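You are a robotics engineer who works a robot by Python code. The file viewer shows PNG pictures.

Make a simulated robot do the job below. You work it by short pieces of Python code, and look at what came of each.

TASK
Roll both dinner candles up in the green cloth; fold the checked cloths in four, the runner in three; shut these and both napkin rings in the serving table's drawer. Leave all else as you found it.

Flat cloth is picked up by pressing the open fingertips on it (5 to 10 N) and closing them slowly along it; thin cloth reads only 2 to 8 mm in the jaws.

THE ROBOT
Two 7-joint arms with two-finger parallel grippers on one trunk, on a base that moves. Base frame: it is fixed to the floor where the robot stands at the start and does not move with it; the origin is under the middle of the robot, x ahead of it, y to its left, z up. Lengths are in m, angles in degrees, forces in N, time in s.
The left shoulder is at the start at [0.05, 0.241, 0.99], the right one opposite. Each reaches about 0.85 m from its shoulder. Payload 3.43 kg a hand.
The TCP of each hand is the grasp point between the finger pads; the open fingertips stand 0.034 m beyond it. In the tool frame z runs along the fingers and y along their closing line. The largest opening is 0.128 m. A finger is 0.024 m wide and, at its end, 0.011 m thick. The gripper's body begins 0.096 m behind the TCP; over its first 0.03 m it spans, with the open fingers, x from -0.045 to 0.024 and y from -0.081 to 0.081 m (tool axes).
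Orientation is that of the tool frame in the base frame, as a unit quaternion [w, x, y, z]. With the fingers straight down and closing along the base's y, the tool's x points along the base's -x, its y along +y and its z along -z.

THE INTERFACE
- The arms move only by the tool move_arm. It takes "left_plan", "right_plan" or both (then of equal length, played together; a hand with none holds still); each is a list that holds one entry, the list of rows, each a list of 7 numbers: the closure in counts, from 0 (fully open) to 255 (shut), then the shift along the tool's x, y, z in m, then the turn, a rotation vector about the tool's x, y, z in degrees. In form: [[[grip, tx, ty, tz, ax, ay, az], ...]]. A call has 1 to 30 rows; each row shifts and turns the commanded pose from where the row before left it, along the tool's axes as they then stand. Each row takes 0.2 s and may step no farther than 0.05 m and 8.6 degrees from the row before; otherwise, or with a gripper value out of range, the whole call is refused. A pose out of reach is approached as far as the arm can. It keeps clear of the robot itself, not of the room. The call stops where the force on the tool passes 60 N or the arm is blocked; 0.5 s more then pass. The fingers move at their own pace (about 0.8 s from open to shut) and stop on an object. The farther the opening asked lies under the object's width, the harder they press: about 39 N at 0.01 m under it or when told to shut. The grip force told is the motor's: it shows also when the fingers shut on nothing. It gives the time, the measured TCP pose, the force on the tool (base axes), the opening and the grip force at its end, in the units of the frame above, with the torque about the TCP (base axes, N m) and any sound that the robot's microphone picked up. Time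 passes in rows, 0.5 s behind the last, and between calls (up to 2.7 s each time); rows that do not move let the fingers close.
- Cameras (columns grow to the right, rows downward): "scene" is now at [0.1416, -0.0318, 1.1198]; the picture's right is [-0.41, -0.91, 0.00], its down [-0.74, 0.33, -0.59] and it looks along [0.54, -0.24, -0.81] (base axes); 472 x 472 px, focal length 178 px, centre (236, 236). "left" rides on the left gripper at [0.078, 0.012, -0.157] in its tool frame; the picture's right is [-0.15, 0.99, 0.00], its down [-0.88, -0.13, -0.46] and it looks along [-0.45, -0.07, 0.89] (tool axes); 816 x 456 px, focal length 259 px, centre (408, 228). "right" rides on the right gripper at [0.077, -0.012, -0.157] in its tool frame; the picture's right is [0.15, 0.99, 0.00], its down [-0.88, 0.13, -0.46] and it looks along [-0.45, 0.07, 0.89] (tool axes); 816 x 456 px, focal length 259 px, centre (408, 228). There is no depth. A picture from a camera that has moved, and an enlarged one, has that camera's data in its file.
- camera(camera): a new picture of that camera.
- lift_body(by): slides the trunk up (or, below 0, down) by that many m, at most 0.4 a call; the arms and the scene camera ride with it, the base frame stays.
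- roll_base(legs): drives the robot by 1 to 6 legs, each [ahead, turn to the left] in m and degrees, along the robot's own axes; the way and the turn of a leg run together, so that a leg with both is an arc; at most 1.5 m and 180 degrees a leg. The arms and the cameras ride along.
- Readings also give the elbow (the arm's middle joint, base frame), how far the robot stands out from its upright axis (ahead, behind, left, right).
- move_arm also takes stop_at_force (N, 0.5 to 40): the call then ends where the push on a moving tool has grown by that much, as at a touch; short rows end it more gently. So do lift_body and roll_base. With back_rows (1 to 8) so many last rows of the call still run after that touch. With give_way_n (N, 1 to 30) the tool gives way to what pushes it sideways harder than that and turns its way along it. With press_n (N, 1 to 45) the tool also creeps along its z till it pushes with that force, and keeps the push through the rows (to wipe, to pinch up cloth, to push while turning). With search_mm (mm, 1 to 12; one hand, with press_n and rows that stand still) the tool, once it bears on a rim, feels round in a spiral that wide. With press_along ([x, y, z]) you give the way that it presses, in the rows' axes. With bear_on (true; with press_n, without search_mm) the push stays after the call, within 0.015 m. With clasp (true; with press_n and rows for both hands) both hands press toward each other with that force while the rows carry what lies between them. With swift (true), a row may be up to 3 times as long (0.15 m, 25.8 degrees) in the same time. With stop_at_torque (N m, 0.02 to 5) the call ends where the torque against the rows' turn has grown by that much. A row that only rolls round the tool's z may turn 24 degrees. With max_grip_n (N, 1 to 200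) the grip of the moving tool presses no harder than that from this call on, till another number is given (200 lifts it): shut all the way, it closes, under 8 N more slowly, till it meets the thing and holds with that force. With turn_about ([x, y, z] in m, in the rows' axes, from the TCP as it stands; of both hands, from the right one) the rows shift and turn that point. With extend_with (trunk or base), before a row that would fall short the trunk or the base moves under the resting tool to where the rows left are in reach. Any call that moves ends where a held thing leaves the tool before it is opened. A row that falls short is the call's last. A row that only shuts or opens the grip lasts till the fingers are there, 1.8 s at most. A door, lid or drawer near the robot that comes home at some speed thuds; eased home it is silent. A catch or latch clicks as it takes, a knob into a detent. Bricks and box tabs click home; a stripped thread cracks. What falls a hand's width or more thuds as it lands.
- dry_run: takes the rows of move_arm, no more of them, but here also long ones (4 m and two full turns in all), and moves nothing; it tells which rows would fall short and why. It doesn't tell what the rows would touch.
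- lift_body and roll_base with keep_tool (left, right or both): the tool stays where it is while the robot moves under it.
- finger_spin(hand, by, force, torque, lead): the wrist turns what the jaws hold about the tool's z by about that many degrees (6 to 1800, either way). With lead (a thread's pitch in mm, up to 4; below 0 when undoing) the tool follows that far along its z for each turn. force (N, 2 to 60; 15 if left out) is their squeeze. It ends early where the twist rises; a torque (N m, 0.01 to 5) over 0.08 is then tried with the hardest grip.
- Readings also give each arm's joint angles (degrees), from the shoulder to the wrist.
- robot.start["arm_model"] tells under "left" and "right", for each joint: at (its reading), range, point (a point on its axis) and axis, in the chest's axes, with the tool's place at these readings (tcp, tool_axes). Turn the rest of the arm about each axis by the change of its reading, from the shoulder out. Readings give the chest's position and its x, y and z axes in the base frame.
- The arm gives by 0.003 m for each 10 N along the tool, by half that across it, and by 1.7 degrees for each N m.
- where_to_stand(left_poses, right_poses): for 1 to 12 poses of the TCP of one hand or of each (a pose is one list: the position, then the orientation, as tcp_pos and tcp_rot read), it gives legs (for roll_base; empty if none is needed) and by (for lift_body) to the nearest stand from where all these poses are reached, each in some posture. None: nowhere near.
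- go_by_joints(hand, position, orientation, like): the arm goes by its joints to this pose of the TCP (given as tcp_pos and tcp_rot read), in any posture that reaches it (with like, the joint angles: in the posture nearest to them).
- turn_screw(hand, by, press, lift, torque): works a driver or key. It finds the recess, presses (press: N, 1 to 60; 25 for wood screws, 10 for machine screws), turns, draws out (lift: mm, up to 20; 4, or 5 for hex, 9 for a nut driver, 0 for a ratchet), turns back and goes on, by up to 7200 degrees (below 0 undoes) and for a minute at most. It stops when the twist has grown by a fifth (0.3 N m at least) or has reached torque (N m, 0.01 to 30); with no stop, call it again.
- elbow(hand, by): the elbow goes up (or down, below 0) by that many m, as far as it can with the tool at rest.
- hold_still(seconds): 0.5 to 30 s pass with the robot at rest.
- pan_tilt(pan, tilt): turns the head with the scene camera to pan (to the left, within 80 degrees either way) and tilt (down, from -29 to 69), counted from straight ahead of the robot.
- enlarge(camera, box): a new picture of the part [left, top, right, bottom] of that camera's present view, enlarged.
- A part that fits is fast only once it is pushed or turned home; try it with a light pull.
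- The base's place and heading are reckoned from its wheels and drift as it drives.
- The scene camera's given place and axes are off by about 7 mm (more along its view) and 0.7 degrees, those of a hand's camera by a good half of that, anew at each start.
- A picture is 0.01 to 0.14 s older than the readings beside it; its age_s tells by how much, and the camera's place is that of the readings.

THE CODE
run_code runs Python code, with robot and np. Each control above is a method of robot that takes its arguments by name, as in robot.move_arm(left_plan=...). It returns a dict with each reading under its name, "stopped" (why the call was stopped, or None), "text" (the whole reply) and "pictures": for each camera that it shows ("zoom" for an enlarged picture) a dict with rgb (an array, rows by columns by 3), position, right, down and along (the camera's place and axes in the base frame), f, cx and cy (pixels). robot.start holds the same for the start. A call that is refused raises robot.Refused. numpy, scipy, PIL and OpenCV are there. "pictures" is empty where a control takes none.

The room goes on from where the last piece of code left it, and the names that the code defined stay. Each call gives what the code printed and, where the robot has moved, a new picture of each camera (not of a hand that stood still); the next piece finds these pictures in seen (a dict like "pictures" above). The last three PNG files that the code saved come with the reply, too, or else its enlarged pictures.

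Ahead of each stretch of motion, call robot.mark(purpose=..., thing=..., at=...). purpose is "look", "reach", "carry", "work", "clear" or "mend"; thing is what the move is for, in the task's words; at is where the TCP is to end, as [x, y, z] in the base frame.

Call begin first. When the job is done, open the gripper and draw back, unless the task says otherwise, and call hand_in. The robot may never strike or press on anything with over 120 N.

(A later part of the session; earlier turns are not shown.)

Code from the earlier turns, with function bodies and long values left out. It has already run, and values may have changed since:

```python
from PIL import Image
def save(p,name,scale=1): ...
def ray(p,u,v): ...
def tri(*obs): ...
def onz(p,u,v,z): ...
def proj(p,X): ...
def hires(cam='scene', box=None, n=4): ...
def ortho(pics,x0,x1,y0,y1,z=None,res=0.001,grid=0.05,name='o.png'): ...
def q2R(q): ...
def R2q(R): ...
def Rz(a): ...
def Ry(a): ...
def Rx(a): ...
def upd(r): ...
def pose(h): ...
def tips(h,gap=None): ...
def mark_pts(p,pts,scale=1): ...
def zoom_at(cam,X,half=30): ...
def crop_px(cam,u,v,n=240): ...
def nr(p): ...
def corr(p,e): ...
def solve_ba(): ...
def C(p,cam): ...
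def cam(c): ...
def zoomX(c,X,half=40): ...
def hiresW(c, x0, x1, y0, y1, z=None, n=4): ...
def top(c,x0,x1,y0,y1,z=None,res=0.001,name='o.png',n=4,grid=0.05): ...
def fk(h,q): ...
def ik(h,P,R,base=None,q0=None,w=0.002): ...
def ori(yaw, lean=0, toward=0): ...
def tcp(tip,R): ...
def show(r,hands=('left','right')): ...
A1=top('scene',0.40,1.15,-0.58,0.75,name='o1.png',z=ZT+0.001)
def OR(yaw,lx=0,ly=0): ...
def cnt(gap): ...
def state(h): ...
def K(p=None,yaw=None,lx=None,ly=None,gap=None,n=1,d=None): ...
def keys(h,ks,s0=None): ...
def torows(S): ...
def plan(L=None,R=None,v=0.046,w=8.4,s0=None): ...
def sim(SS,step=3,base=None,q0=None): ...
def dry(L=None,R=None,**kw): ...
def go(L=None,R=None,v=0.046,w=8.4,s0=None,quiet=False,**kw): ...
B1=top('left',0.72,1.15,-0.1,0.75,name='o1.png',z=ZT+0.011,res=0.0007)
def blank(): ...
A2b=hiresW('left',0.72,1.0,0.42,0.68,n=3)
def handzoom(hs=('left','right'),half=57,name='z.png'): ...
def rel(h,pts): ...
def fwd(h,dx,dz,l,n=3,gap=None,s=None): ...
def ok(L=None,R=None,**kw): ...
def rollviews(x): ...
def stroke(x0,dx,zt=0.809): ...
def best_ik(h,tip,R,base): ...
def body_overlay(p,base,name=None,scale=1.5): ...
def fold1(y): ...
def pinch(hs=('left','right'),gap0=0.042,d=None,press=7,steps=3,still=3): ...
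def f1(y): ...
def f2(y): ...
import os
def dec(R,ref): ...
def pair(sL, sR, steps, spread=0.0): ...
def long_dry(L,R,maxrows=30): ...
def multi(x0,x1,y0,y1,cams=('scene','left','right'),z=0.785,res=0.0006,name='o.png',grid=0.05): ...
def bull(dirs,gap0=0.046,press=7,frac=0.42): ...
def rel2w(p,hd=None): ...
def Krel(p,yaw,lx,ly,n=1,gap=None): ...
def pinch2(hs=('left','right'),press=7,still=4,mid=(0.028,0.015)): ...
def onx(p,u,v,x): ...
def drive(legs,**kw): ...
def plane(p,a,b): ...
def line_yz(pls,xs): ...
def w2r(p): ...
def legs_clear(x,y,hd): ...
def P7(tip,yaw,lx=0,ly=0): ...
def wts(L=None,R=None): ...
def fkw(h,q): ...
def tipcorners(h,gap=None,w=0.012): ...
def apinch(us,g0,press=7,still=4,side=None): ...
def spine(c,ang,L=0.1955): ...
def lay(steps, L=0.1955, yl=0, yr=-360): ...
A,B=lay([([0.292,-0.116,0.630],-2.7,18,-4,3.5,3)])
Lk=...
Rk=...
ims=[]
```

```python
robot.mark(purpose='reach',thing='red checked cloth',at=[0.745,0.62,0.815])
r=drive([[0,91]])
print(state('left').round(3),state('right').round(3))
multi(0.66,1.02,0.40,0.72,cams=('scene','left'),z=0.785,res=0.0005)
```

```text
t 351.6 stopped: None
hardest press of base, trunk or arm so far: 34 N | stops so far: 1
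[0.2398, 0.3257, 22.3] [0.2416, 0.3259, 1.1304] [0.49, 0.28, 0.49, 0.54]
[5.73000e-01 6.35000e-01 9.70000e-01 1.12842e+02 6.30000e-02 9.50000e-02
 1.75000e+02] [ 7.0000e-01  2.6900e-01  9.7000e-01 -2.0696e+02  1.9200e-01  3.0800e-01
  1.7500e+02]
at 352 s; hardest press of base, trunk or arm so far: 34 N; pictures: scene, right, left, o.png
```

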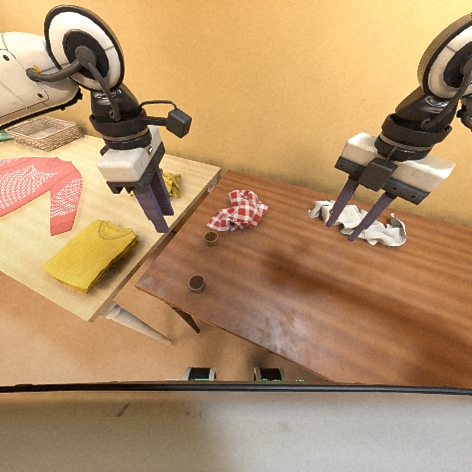

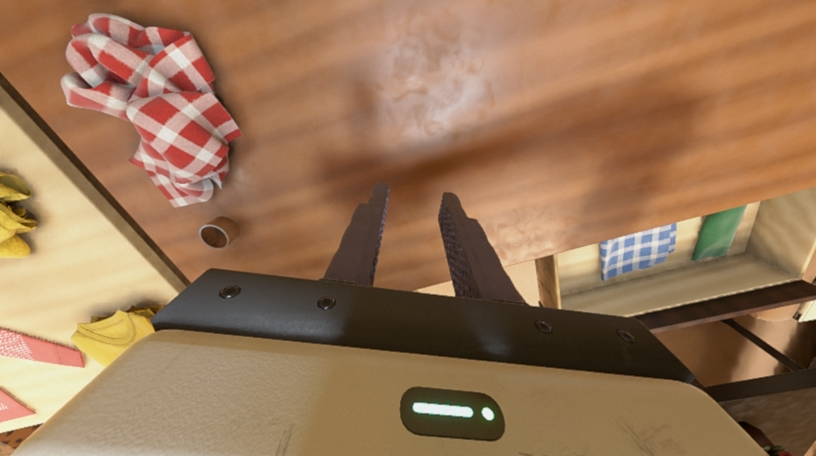

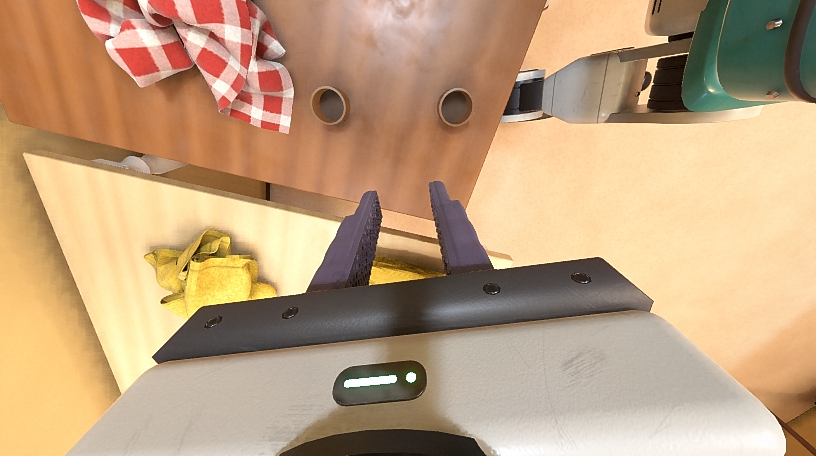

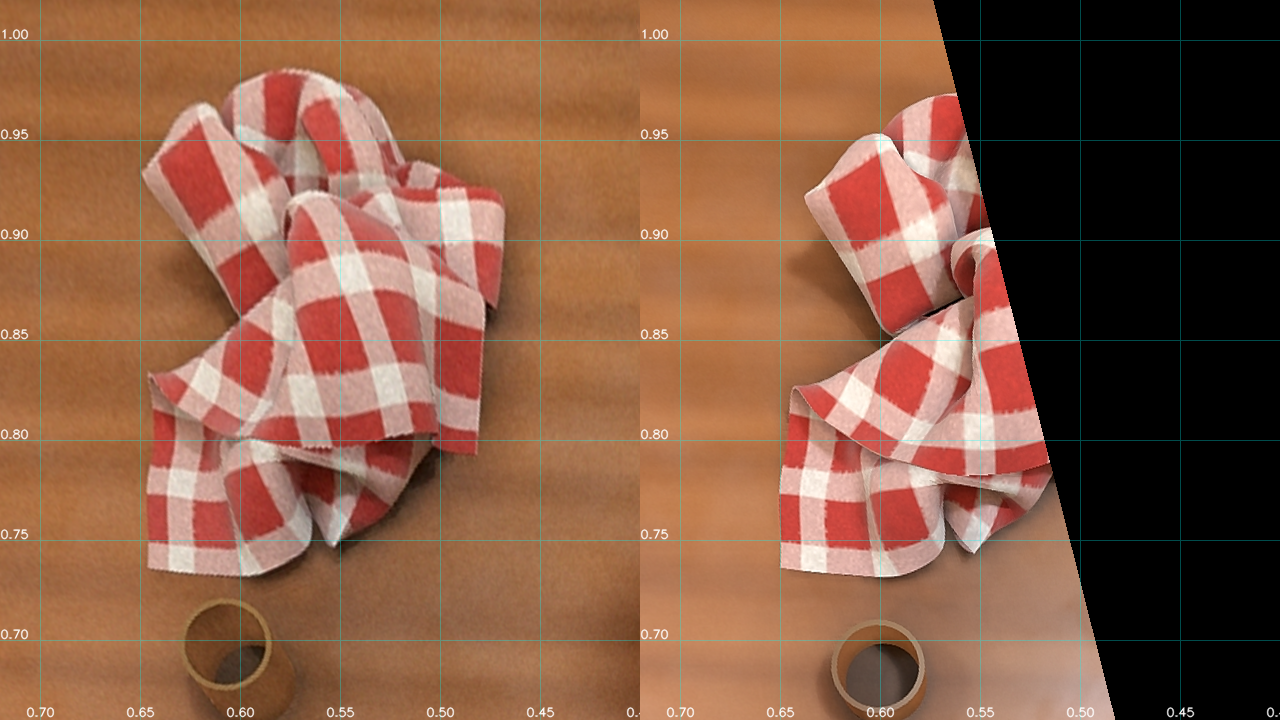

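```python
zr=zoomX('right',[0.81,0.51,0.79],75);zs=zoomX('scene',[0.80,0.51,0.79],22);zl=zoomX('left',[0.78,0.56,0.79],75)
save(zr,'r.png',1.5);save(zs,'s.png',2);save(zl,'l.png',1.5)
print(zr['position'],zs['position'],zl['position'])
```

```text
[0.77327566 0.25164727 1.15665138] [0.38194829 0.38396627 1.26655353] [0.5891104  0.56324159 1.16293043]
at 352 s; hardest press of base, trunk or arm so far: 34 N; pictures: r.png, s.png, l.png
```

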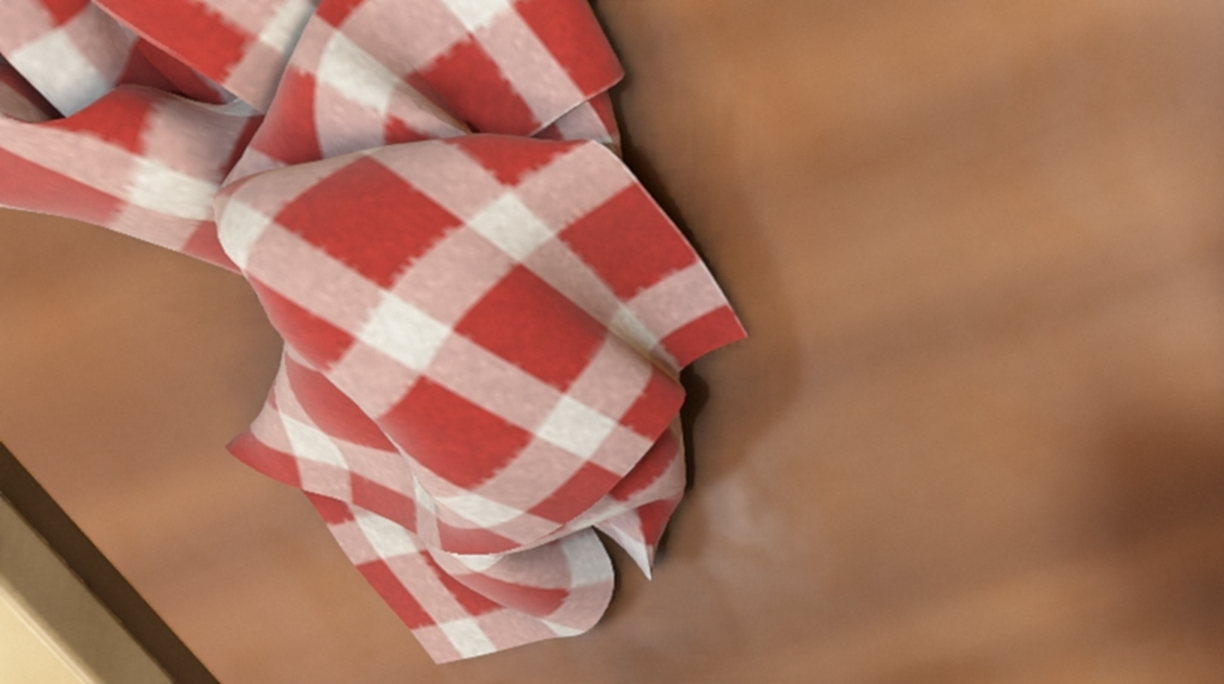

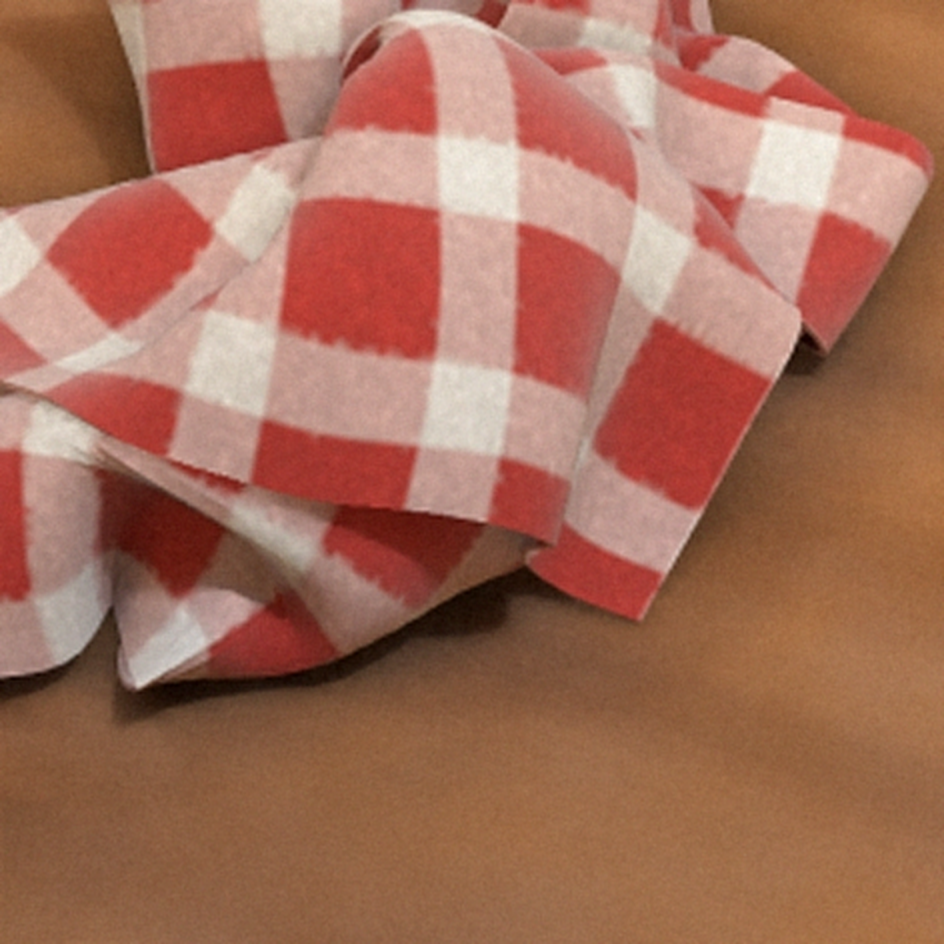

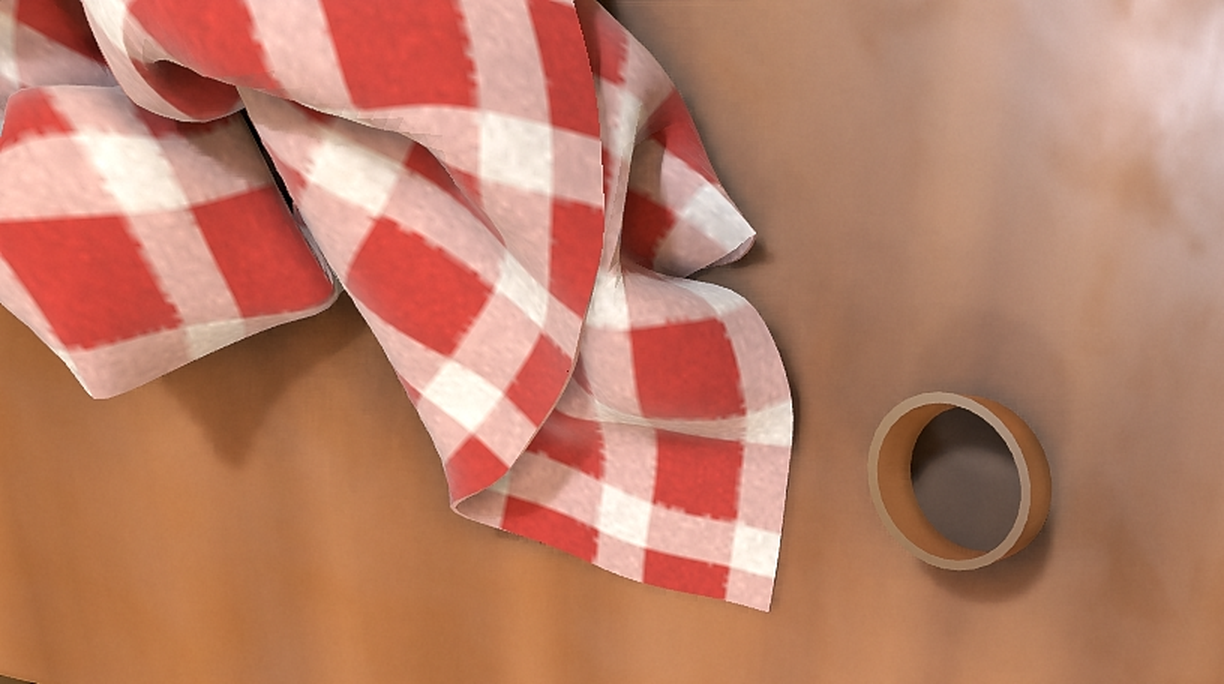

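```python
def T2(*obs):
    x,res=tri(*obs);return x.tolist(),round(float(res.max()),4)
S_=lambda u,v:(zs,u/2,v/2);R_=lambda u,v:(zr,u/1.5,v/1.5);L_=lambda u,v:(zl,u/1.5,v/1.5)
print('P2',T2(S_(641,620),R_(747,336)))
print('P2 edge stripe',T2(S_(662,575),R_(731,305)),T2(S_(700,510),R_(702,259)),T2(S_(770,380),R_(637,180)),T2(S_(802,318),R_(597,141)))
print('inner valley',T2(S_(528,558),R_(680,371)),'pleat top',T2(S_(555,543),R_(684,398)))
print('red cell inner',T2(S_(595,452),R_(628,302)),T2(S_(657,320),R_(557,235)))
print('edge',T2(S_(488,522),R_(652,442)),T2(S_(407,510),R_(620,477)),T2(S_(250,483),R_(562,524)))
print('P1',T2(R_(437,663),L_(769,611)),'P3',T2(R_(228,447),L_(453,510)),'tip',T2(R_(650,579),L_(755,236),S_(135,688)))
print('hump',T2(S_(478,175),R_(405,335)),T2(S_(468,410),R_(573,433)))
print('P1 cells',T2(R_(412,632),L_(726,600)),T2(R_(465,640),L_(753,552)),T2(R_(585,560),L_(765,425)))
```

```text
P2 ([0.7954, 0.4823, 0.7826], 0.0002)
P2 edge stripe ([0.8046, 0.4815, 0.7839], 0.0009) ([0.8175, 0.4795, 0.7878], 0.0009) ([0.8382, 0.4754, 0.8014], 0.0007) ([0.8475, 0.474, 0.8089], 0.0001)
inner valley ([0.7928, 0.5019, 0.7917], 0.0006) pleat top ([0.7853, 0.4955, 0.806], 0.0004)
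red cell inner ([0.8128, 0.4981, 0.7998], 0.0002) ([0.8312, 0.4948, 0.815], 0.0003)
edge ([0.7774, 0.5048, 0.8154], 0.0001) ([0.7718, 0.5168, 0.8191], 0.0001) ([0.7658, 0.541, 0.8205], 0.0003)
P1 ([0.7381, 0.6507, 0.7787], 0.0007) P3 ([0.8175, 0.6403, 0.7978], 0.0011) tip ([0.7417, 0.5525, 0.7904], 0.0015)
hump ([0.819, 0.5237, 0.8468], 0.0007) ([0.7859, 0.5124, 0.8301], 0.0002)
P1 cells ([0.7504, 0.6503, 0.7793], 0.001) ([0.7424, 0.6341, 0.7804], 0.0011) ([0.7515, 0.6014, 0.7519], 0.0011)
at 352 s; hardest press of base, trunk or arm so far: 34 N; pictures: none, as the robot has not moved
```

```python
robot.mark(purpose='reach',thing='red checked cloth',at=[0.816,0.479,0.815])
Lk=[K([0.62,0.655,0.935],yaw=145,n=5),K([0.665,0.665,0.89],yaw=172,gap=0.028,n=5),K(n=2)]
Rk=[K([0.765,0.37,0.93],yaw=-155,n=5),K([0.812,0.462,0.86],yaw=-104,gap=0.027,lx=0,ly=0,n=5),K([0.816,0.478,0.825],yaw=-99,n=2)]
if ok(Lk,Rk):
    go(Lk,Rk)
    save(zoomX('right',[0.816,0.48,0.79],70),'r.png',1.5)
```

```text
t 355.3 stopped: None
left tip [0.6653 0.6647 0.8899] z [-0. -0. -1.] F [1.0, -0.1, 0.3] gap 0.0281 gf 0.0 q [92, 30, -88, 84, -88, 93, 23]
right tip [0.8165 0.4771 0.8247] z [ 0. -0. -1.] F [0.0, -0.1, -0.5] gap 0.0263 gf 0.1 q [86, 9, -88, 53, -94, 88, -15]
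left joints allow a turn about the tool's z of: [190.0, -150.0] | right joints allow a turn about the tool's z of: [190.0, -150.0] | hardest press of base, trunk or arm so far: 34 N | stops so far: 1
  err left [ 0.3 -0.3 -0.1 -0.1  0.2  0. ] rows 16
  err right [ 0.5 -0.9 -0.3 -0.2 -0.2  0.3] rows 16
at 355 s; hardest press of base, trunk or arm so far: 34 N; pictures: scene, right, left, r.png
```

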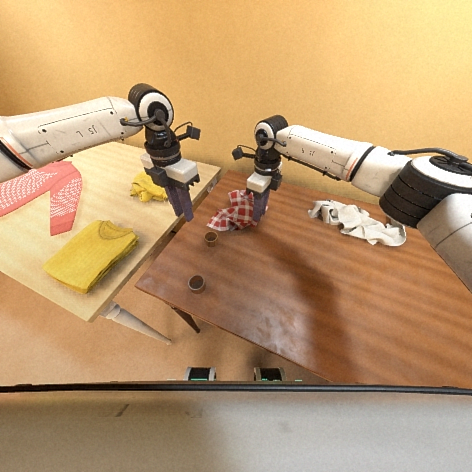

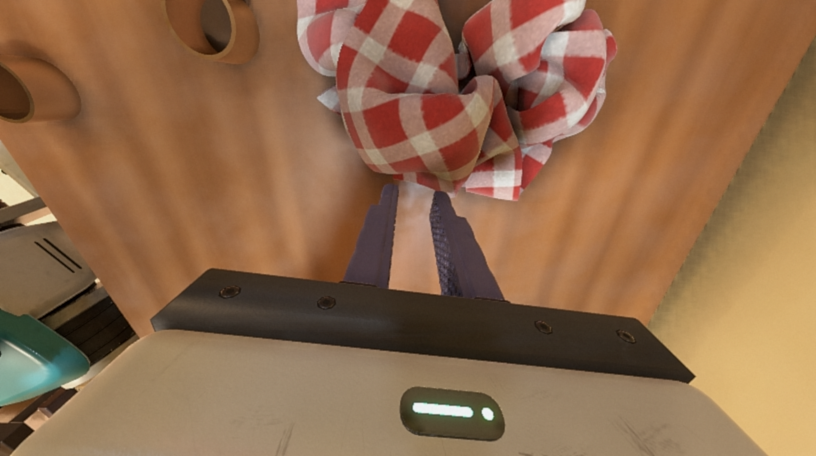

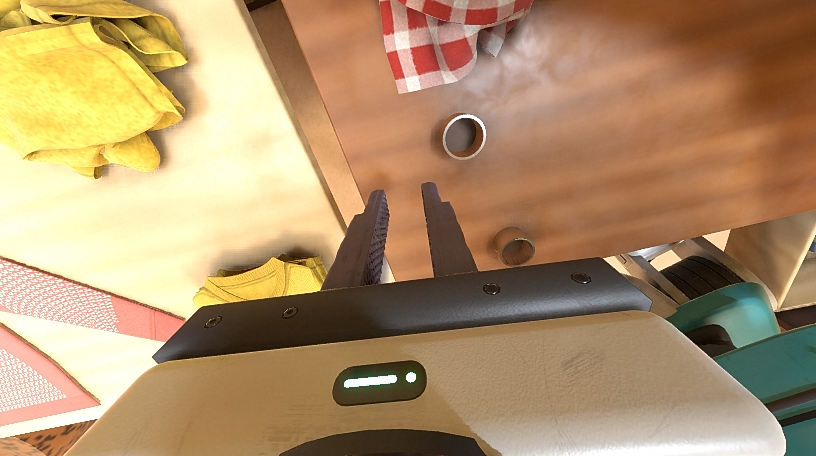

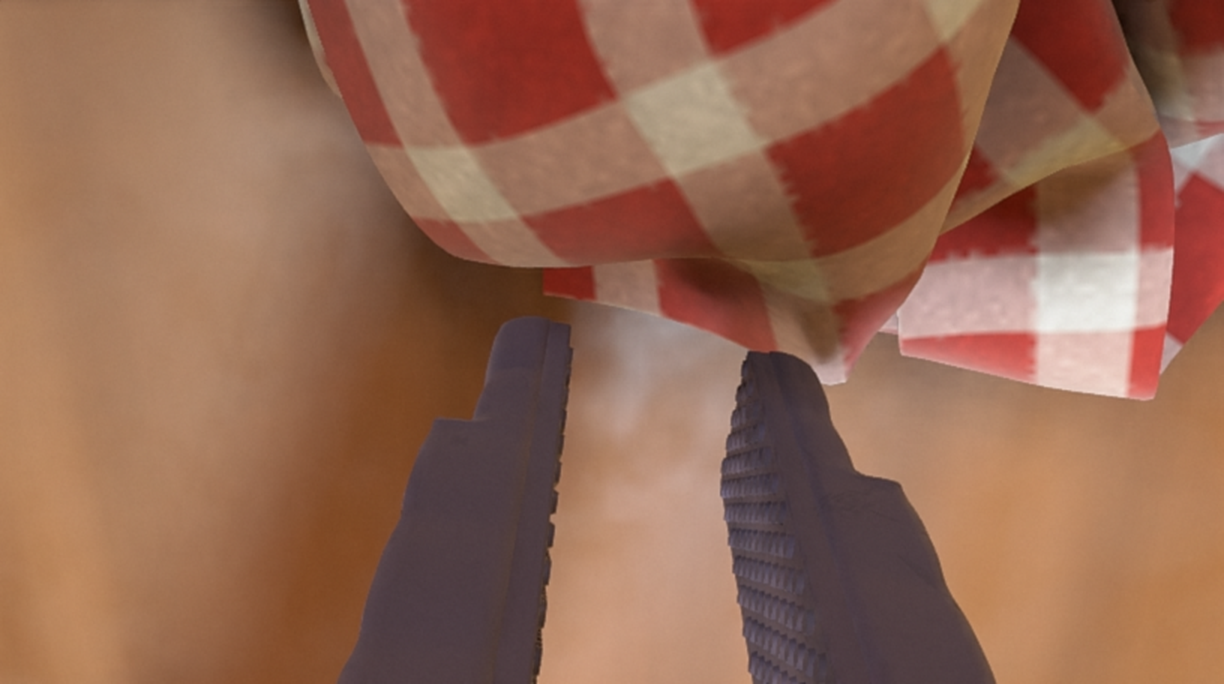

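```python
z=zoomX('right',[0.816,0.48,0.79],70);print(proj(z,[0.7954,0.4823,0.7826])*1.5,proj(z,[0.8475,0.474,0.8089])*1.5)
go(None,[K([0.8155,0.4822,0.815],n=1),K([0.8155,0.4825,0.7835],n=4)],quiet=True)
r=go(None,[K(n=3),K(gap=0.02),K(gap=0.014),K(gap=0.0),K(n=1)],press_n=7)
save(zoomX('right',[0.816,0.48,0.79],70),'r.png',1.5);save(zoomX('scene',[0.81,0.50,0.79],22),'s.png',1.5)
```

```text
[535.48267965 299.73309992] [834.33060621 389.76096046]
t 364.4 stopped: None
right tip [0.8157 0.4832 0.7818] z [ 0.01  0.   -1.  ] F [-0.1, 0.3, 7.6] gap 0.0019 gf 39.4 q [82, 7, -90, 50, -96, 84, -16]
right joints allow a turn about the tool's z of: [190.0, -150.0] | hardest press of base, trunk or arm so far: 34 N | stops so far: 1
  err right [ 0.7 -0.2 -2.2  0.4 -0.  -0.3] rows 7
at 364 s; hardest press of base, trunk or arm so far: 34 N; pictures: scene, right, r.png, s.png
```

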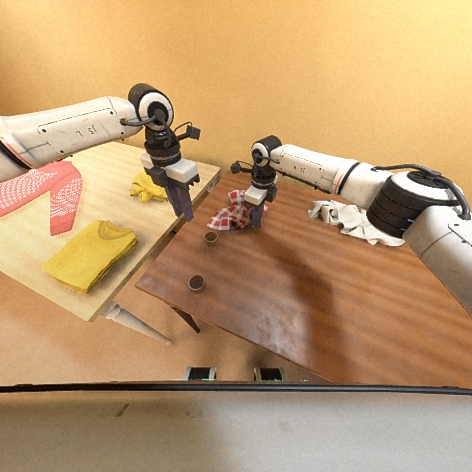

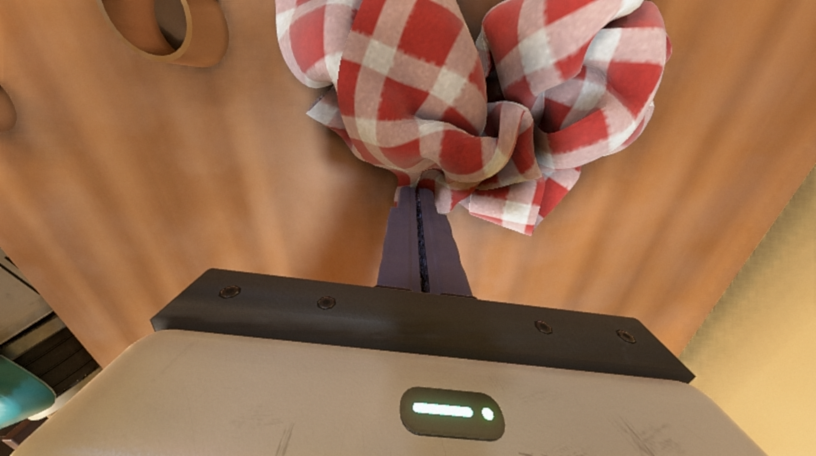

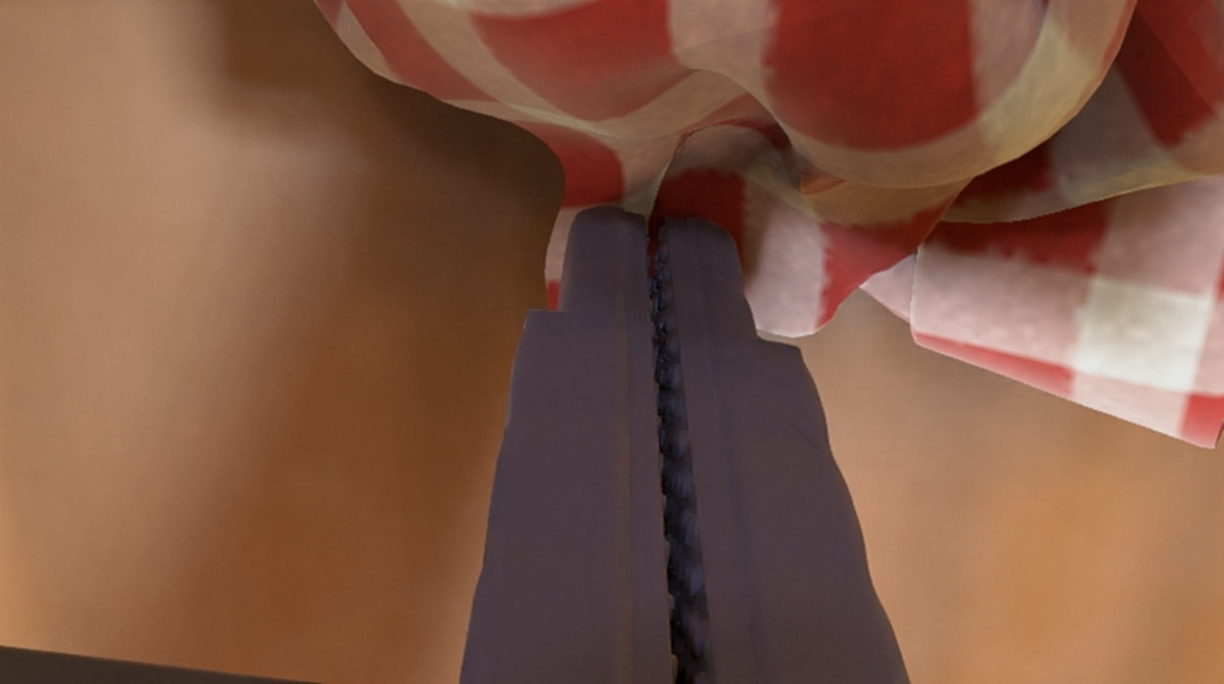

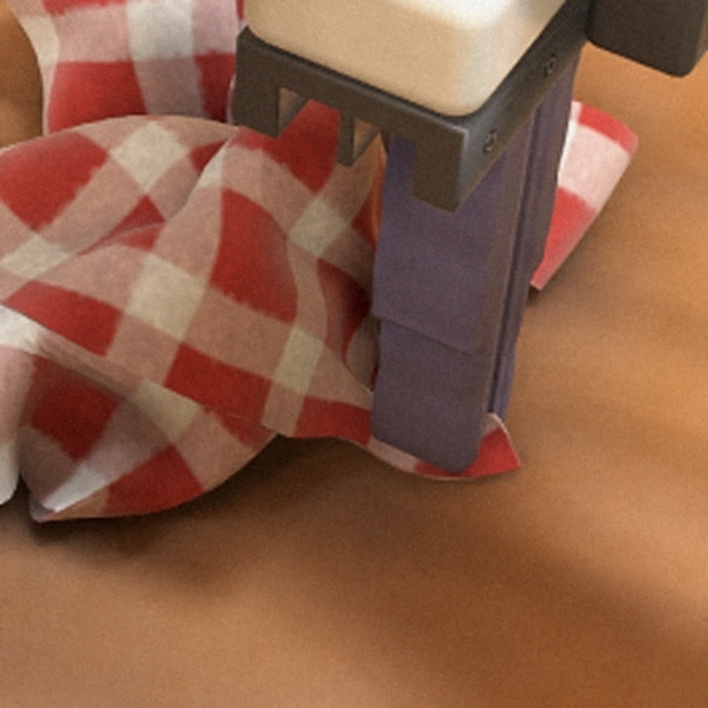

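```python
robot.mark(purpose='reach',thing='red checked cloth',at=[0.7505,0.6295,0.815])
Lk=[K([0.69,0.655,0.87],yaw=176,n=2),K([0.745,0.633,0.83],yaw=180,gap=0.026,n=3),K([0.7505,0.6295,0.803],n=2)]
Rk=[K([0.814,0.47,0.805],ly=-3,n=2),K([0.812,0.43,0.845],ly=-10,n=3),K([0.812,0.425,0.85],ly=-12,n=2)]
if ok(Lk,Rk):
    go(Lk,Rk)
    multi(0.70,0.84,0.56,0.70,cams=('scene','left'),z=0.781,res=0.00025,grid=0.02)
```

```text
t 366.2 stopped: None
left tip [0.7513 0.6293 0.8024] z [-0. -0. -1.] F [0.5, 0.3, -0.9] gap 0.0281 gf 0.0 q [84, 10, -91, 54, -93, 85, 21]
right tip [0.8114 0.4252 0.8467] z [ 0.    0.2  -0.98] F [-0.5, -0.3, 0.4] gap 0.0019 gf 39.3 q [84, 31, -84, 78, -92, 81, -12]
left joints allow a turn about the tool's z of: [190.0, -150.0] | right joints allow a turn about the tool's z of: [180.0, -160.0] | hardest press of base, trunk or arm so far: 34 N | stops so far: 1
  err left [ 0.8 -0.2 -0.6 -0.1  0.1  0. ] rows 7
  err right [-0.6  0.2 -3.3  0.   0.3  0.4] rows 7
at 366 s; hardest press of base, trunk or arm so far: 34 N; pictures: scene, right, left, o.png
```

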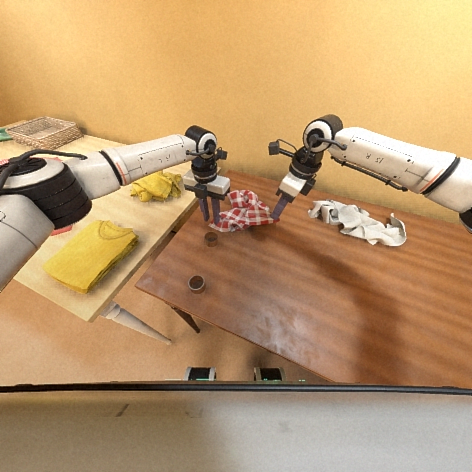

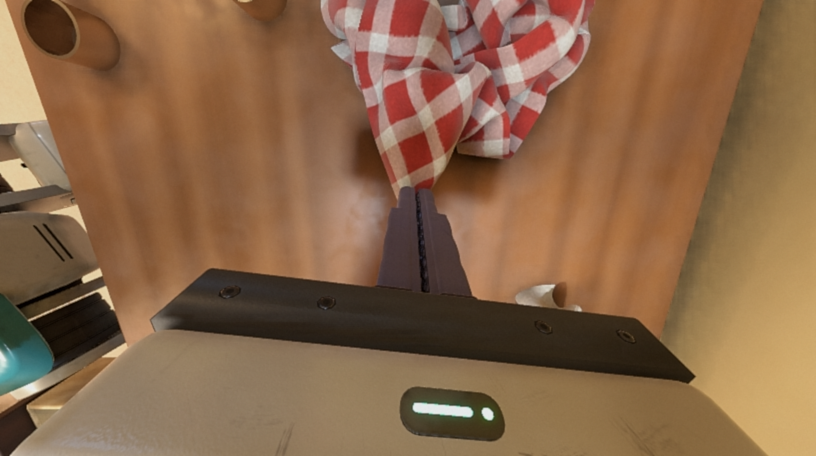

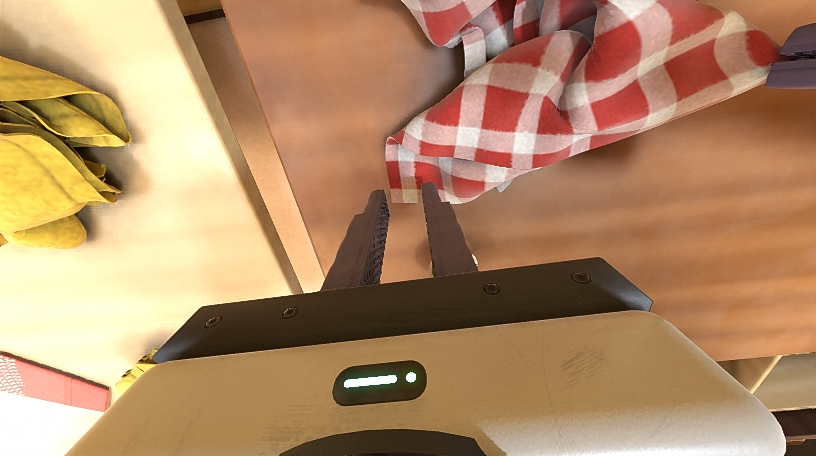

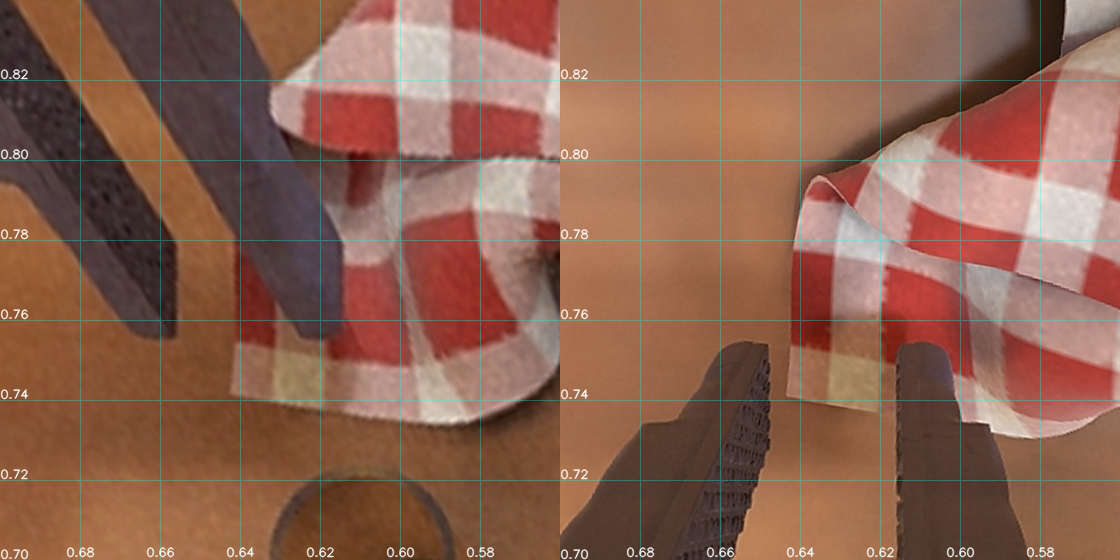

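```python
go([K([0.752,0.6208,0.794],yaw=178,n=2),K([0.752,0.6205,0.7832],n=2)],None,quiet=True)
r=go([K(n=3),K(gap=0.021),K(gap=0.014),K(gap=0.0),K(n=1)],None,press_n=7)
save(zoomX('left',[0.76,0.62,0.785],70),'l.png',1.3)
top('scene',0.45,1.1,-0.15,0.45,z=0.785,res=0.001,name='o.png')
```

```text
t 374.5 stopped: None
left tip [0.7525 0.6203 0.7815] z [ 0.01 -0.01 -1.  ] F [0.3, 0.5, 6.6] gap 0.0022 gf 10.8 q [82, 9, -92, 53, -94, 83, 20]
left joints allow a turn about the tool's z of: [190.0, -150.0] | hardest press of base, trunk or arm so far: 34 N | stops so far: 1
  err left [ 0.5 -0.4 -2.1  0.1 -0.5  0.2] rows 7
at 375 s; hardest press of base, trunk or arm so far: 34 N; pictures: scene, left, l.png, o.png
```

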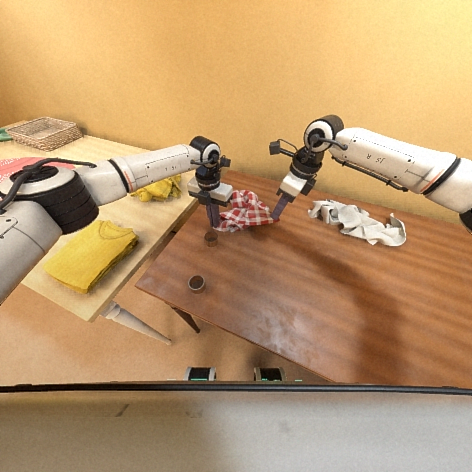

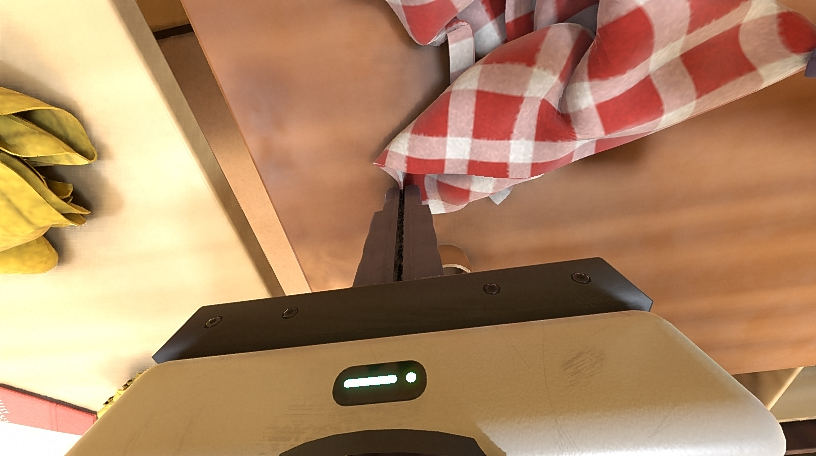

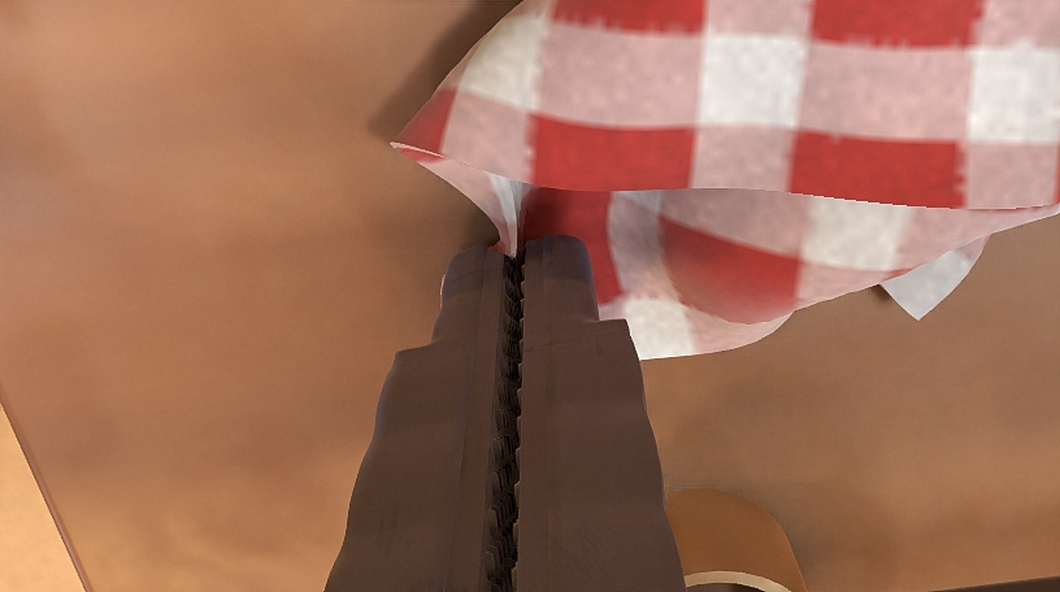

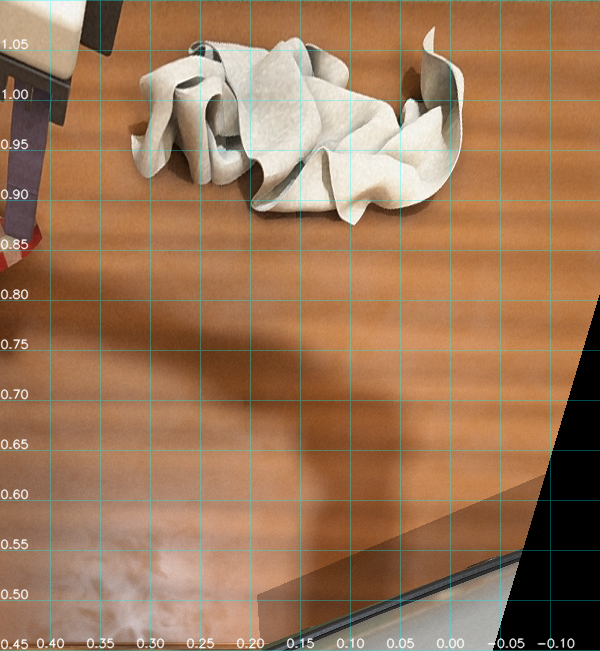

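```python
def lay2(steps,yl=0,yr=-180):
    A=[];B=[]
    for c,ang,L,ln,ol,orr,n in steps:
        a,b=lay([(c,ang,ln,ol,orr,n)],L=L,yl=yl,yr=yr);A+=a;B+=b
    return A,B
robot.mark(purpose='work',thing='red checked cloth',at=[0.82,0.40,1.27])
A,B=lay2([([0.80,0.525,1.0],110,0.24,25,12,12,4),([0.81,0.53,1.15],112,0.25,46,12,12,4),([0.81,0.53,1.25],112,0.255,60,12,12,4)])
A=[K([0.762,0.625,0.875],yaw=150,lx=-3,ly=6,n=4)]+A;B=[K([0.82,0.42,0.895],yaw=-88,lx=-3,ly=-13,n=4)]+B
SS=long_dry(A,B);sim(SS,5)
```

```text
[4 7 4 4] idx [1, 2, 3, 4, 5, 6, 7, 8, 9, 10, 11, 12, 13, 14, 15, 16, 17, 18, 19]
every row is in reach
left 5 [0.762 0.627 0.894] [143.  -6.   6.] [ 91  16 -85  61 -89  87 -15] 0.0 [0.45 0.75 1.14]
left 10 [0.759 0.636 0.977] [112. -24.   4.] [ 96  30 -82  86 -96  80 -34] 0.0 [0.4  0.8  1.16]
left 15 [0.763 0.646 1.15 ] [107. -47.  -5.] [ 109   36  -77   99 -106   80  -30] 0.0 [0.36 0.82 1.22]
left 19 [0.762 0.648 1.25 ] [105. -60.  -9.] [ 116   37  -74  101 -112   79  -30] 0.0 [0.35 0.81 1.25]
right 5 [0.822 0.419 0.908] [-85.  -5. -14.] [ 89  34 -82  83 -92  83 -23] 0.0 [0.69 0.08 1.13]
right 10 [0.838 0.413 0.979] [-70. -16. -19.] [ 95  40 -79  94 -97  81 -33] 0.0 [0.68 0.05 1.15]
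right 15 [0.857 0.414 1.15 ] [-63. -37. -29.] [ 107   44  -73  101 -104   80  -36] 0.0 [0.66 0.02 1.2 ]
right 19 [0.858 0.412 1.25 ] [-61. -49. -36.] [ 113   44  -71  103 -110   79  -36] 0.0 [0.65 0.02 1.23]
at 375 s; hardest press of base, trunk or arm so far: 34 N; pictures: scene
```

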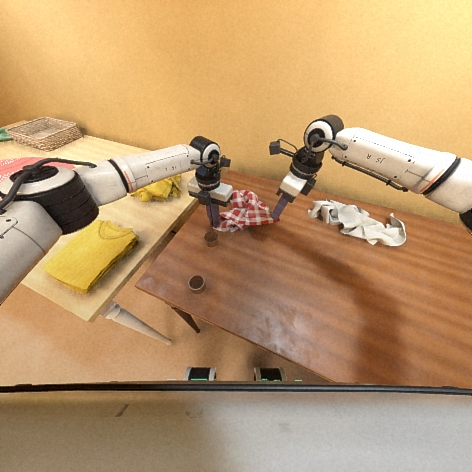

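```python
A,B=lay2([([0.808,0.515,1.0],103,0.235,22,12,12,4),([0.815,0.505,1.10],101,0.245,34,12,12,3)])
A=[K([0.768,0.622,0.875],yaw=146,lx=-3,ly=7,n=4)]+A;B=[K([0.82,0.42,0.895],yaw=-90,lx=-3,ly=-13,n=4)]+B
if ok(A,B):
    go(A,B)
    save(zoomX('scene',[0.81,0.51,0.95],85),'s.png',2)
```

```text
t 378.0 stopped: None
left tip [0.7933 0.6245 1.0958] z [ 0.57 -0.1  -0.82] F [0.1, -0.8, 1.6] gap 0.0022 gf 10.1 q [104, 28, -76, 82, -95, 79, -50]
right tip [0.8376 0.3857 1.1003] z [ 0.5   0.3  -0.81] F [-0.9, -0.7, -1.1] gap 0.0019 gf 38.8 q [106, 42, -76, 102, -100, 90, -24]
left joints allow a turn about the tool's z of: [120.0, -220.0] | right joints allow a turn about the tool's z of: [200.0, -150.0] | hardest press of base, trunk or arm so far: 34 N | stops so far: 1
  err left [ 1.6 -0.7 -4.2 -0.3  0.5 -0.2] rows 15
  err right [-0.8  0.9  0.3 -0.2  0.1  0.4] rows 15
at 379 s; hardest press of base, trunk or arm so far: 34 N; pictures: scene, right, left, s.png
```

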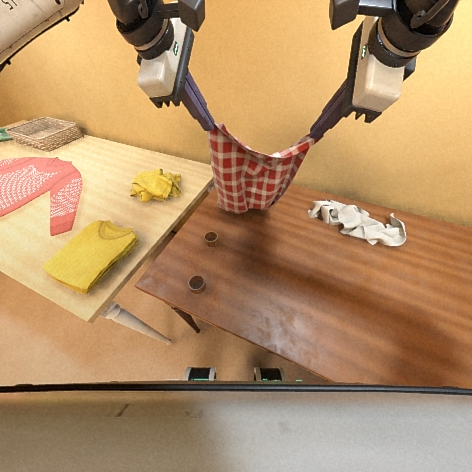

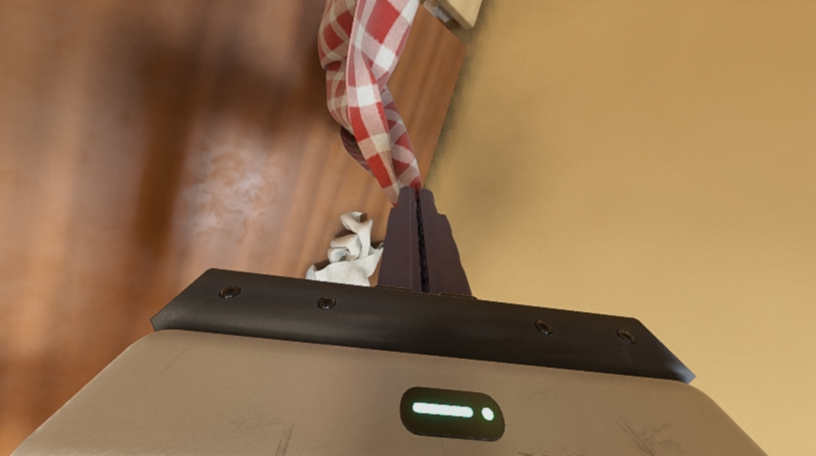

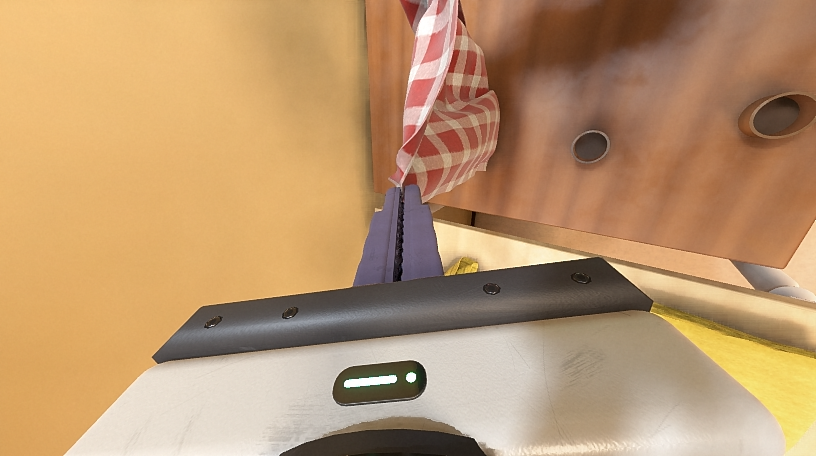

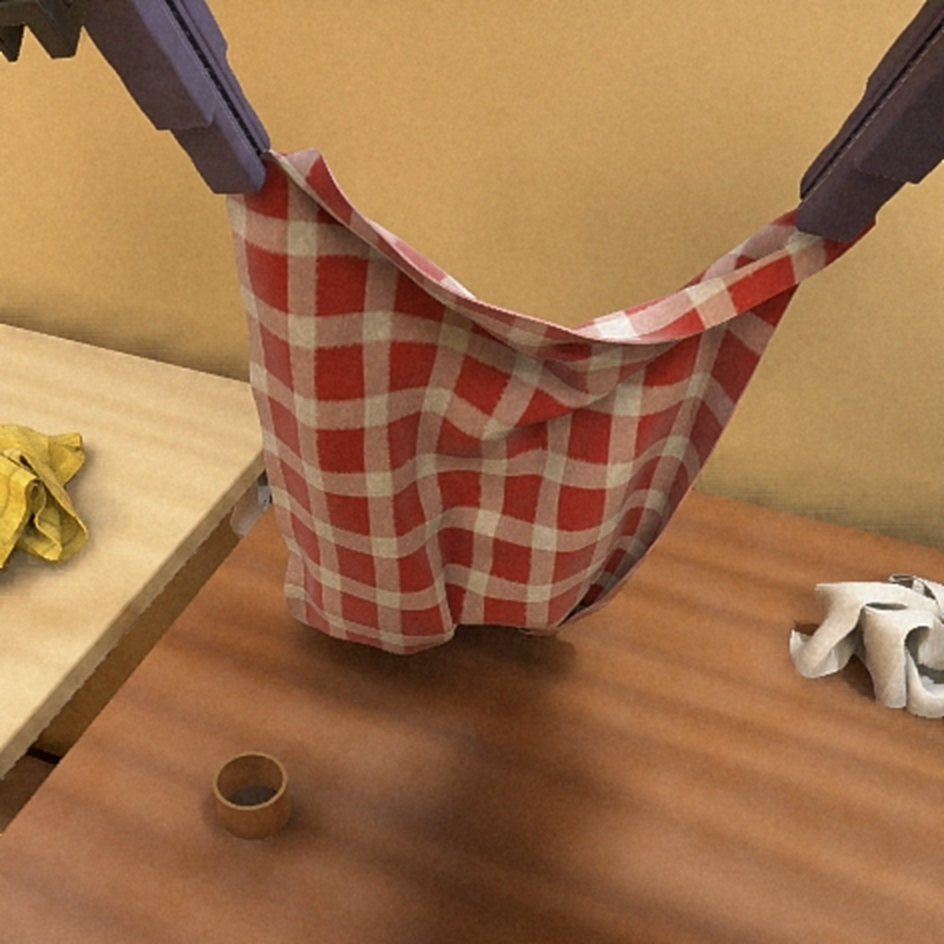

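```python
A,B=lay2([([0.815,0.49,1.19],103,0.268,44,12,12,3),([0.815,0.475,1.265],105,0.278,52,12,12,4)])
if ok(A,B):
    go(A,B)
    save(zoomX('scene',[0.81,0.49,1.05],110),'s.png',2)
```

```text
t 380.8 stopped: None
left tip [0.7788 0.6096 1.2646] z [ 0.8 -0.  -0.6] F [0.7, -0.3, 0.8] gap 0.0022 gf 10.5 q [117, 28, -71, 86, -101, 81, -41]
right tip [0.8509 0.3408 1.265 ] z [ 0.69  0.4  -0.6 ] F [0.4, -1.1, 0.8] gap 0.0019 gf 39.2 q [118, 47, -68, 99, -102, 91, -37]
left joints allow a turn about the tool's z of: [130.0, -230.0] | right joints allow a turn about the tool's z of: [210.0, -130.0] | hardest press of base, trunk or arm so far: 34 N | stops so far: 1
  err left [-0.2  0.3 -0.4  0.3 -0.4  0.1] rows 7
  err right [-0.   0.  -0.  -0.   0.1 -0.3] rows 7
at 382 s; hardest press of base, trunk or arm so far: 34 N; pictures: scene, right, left, s.png
```

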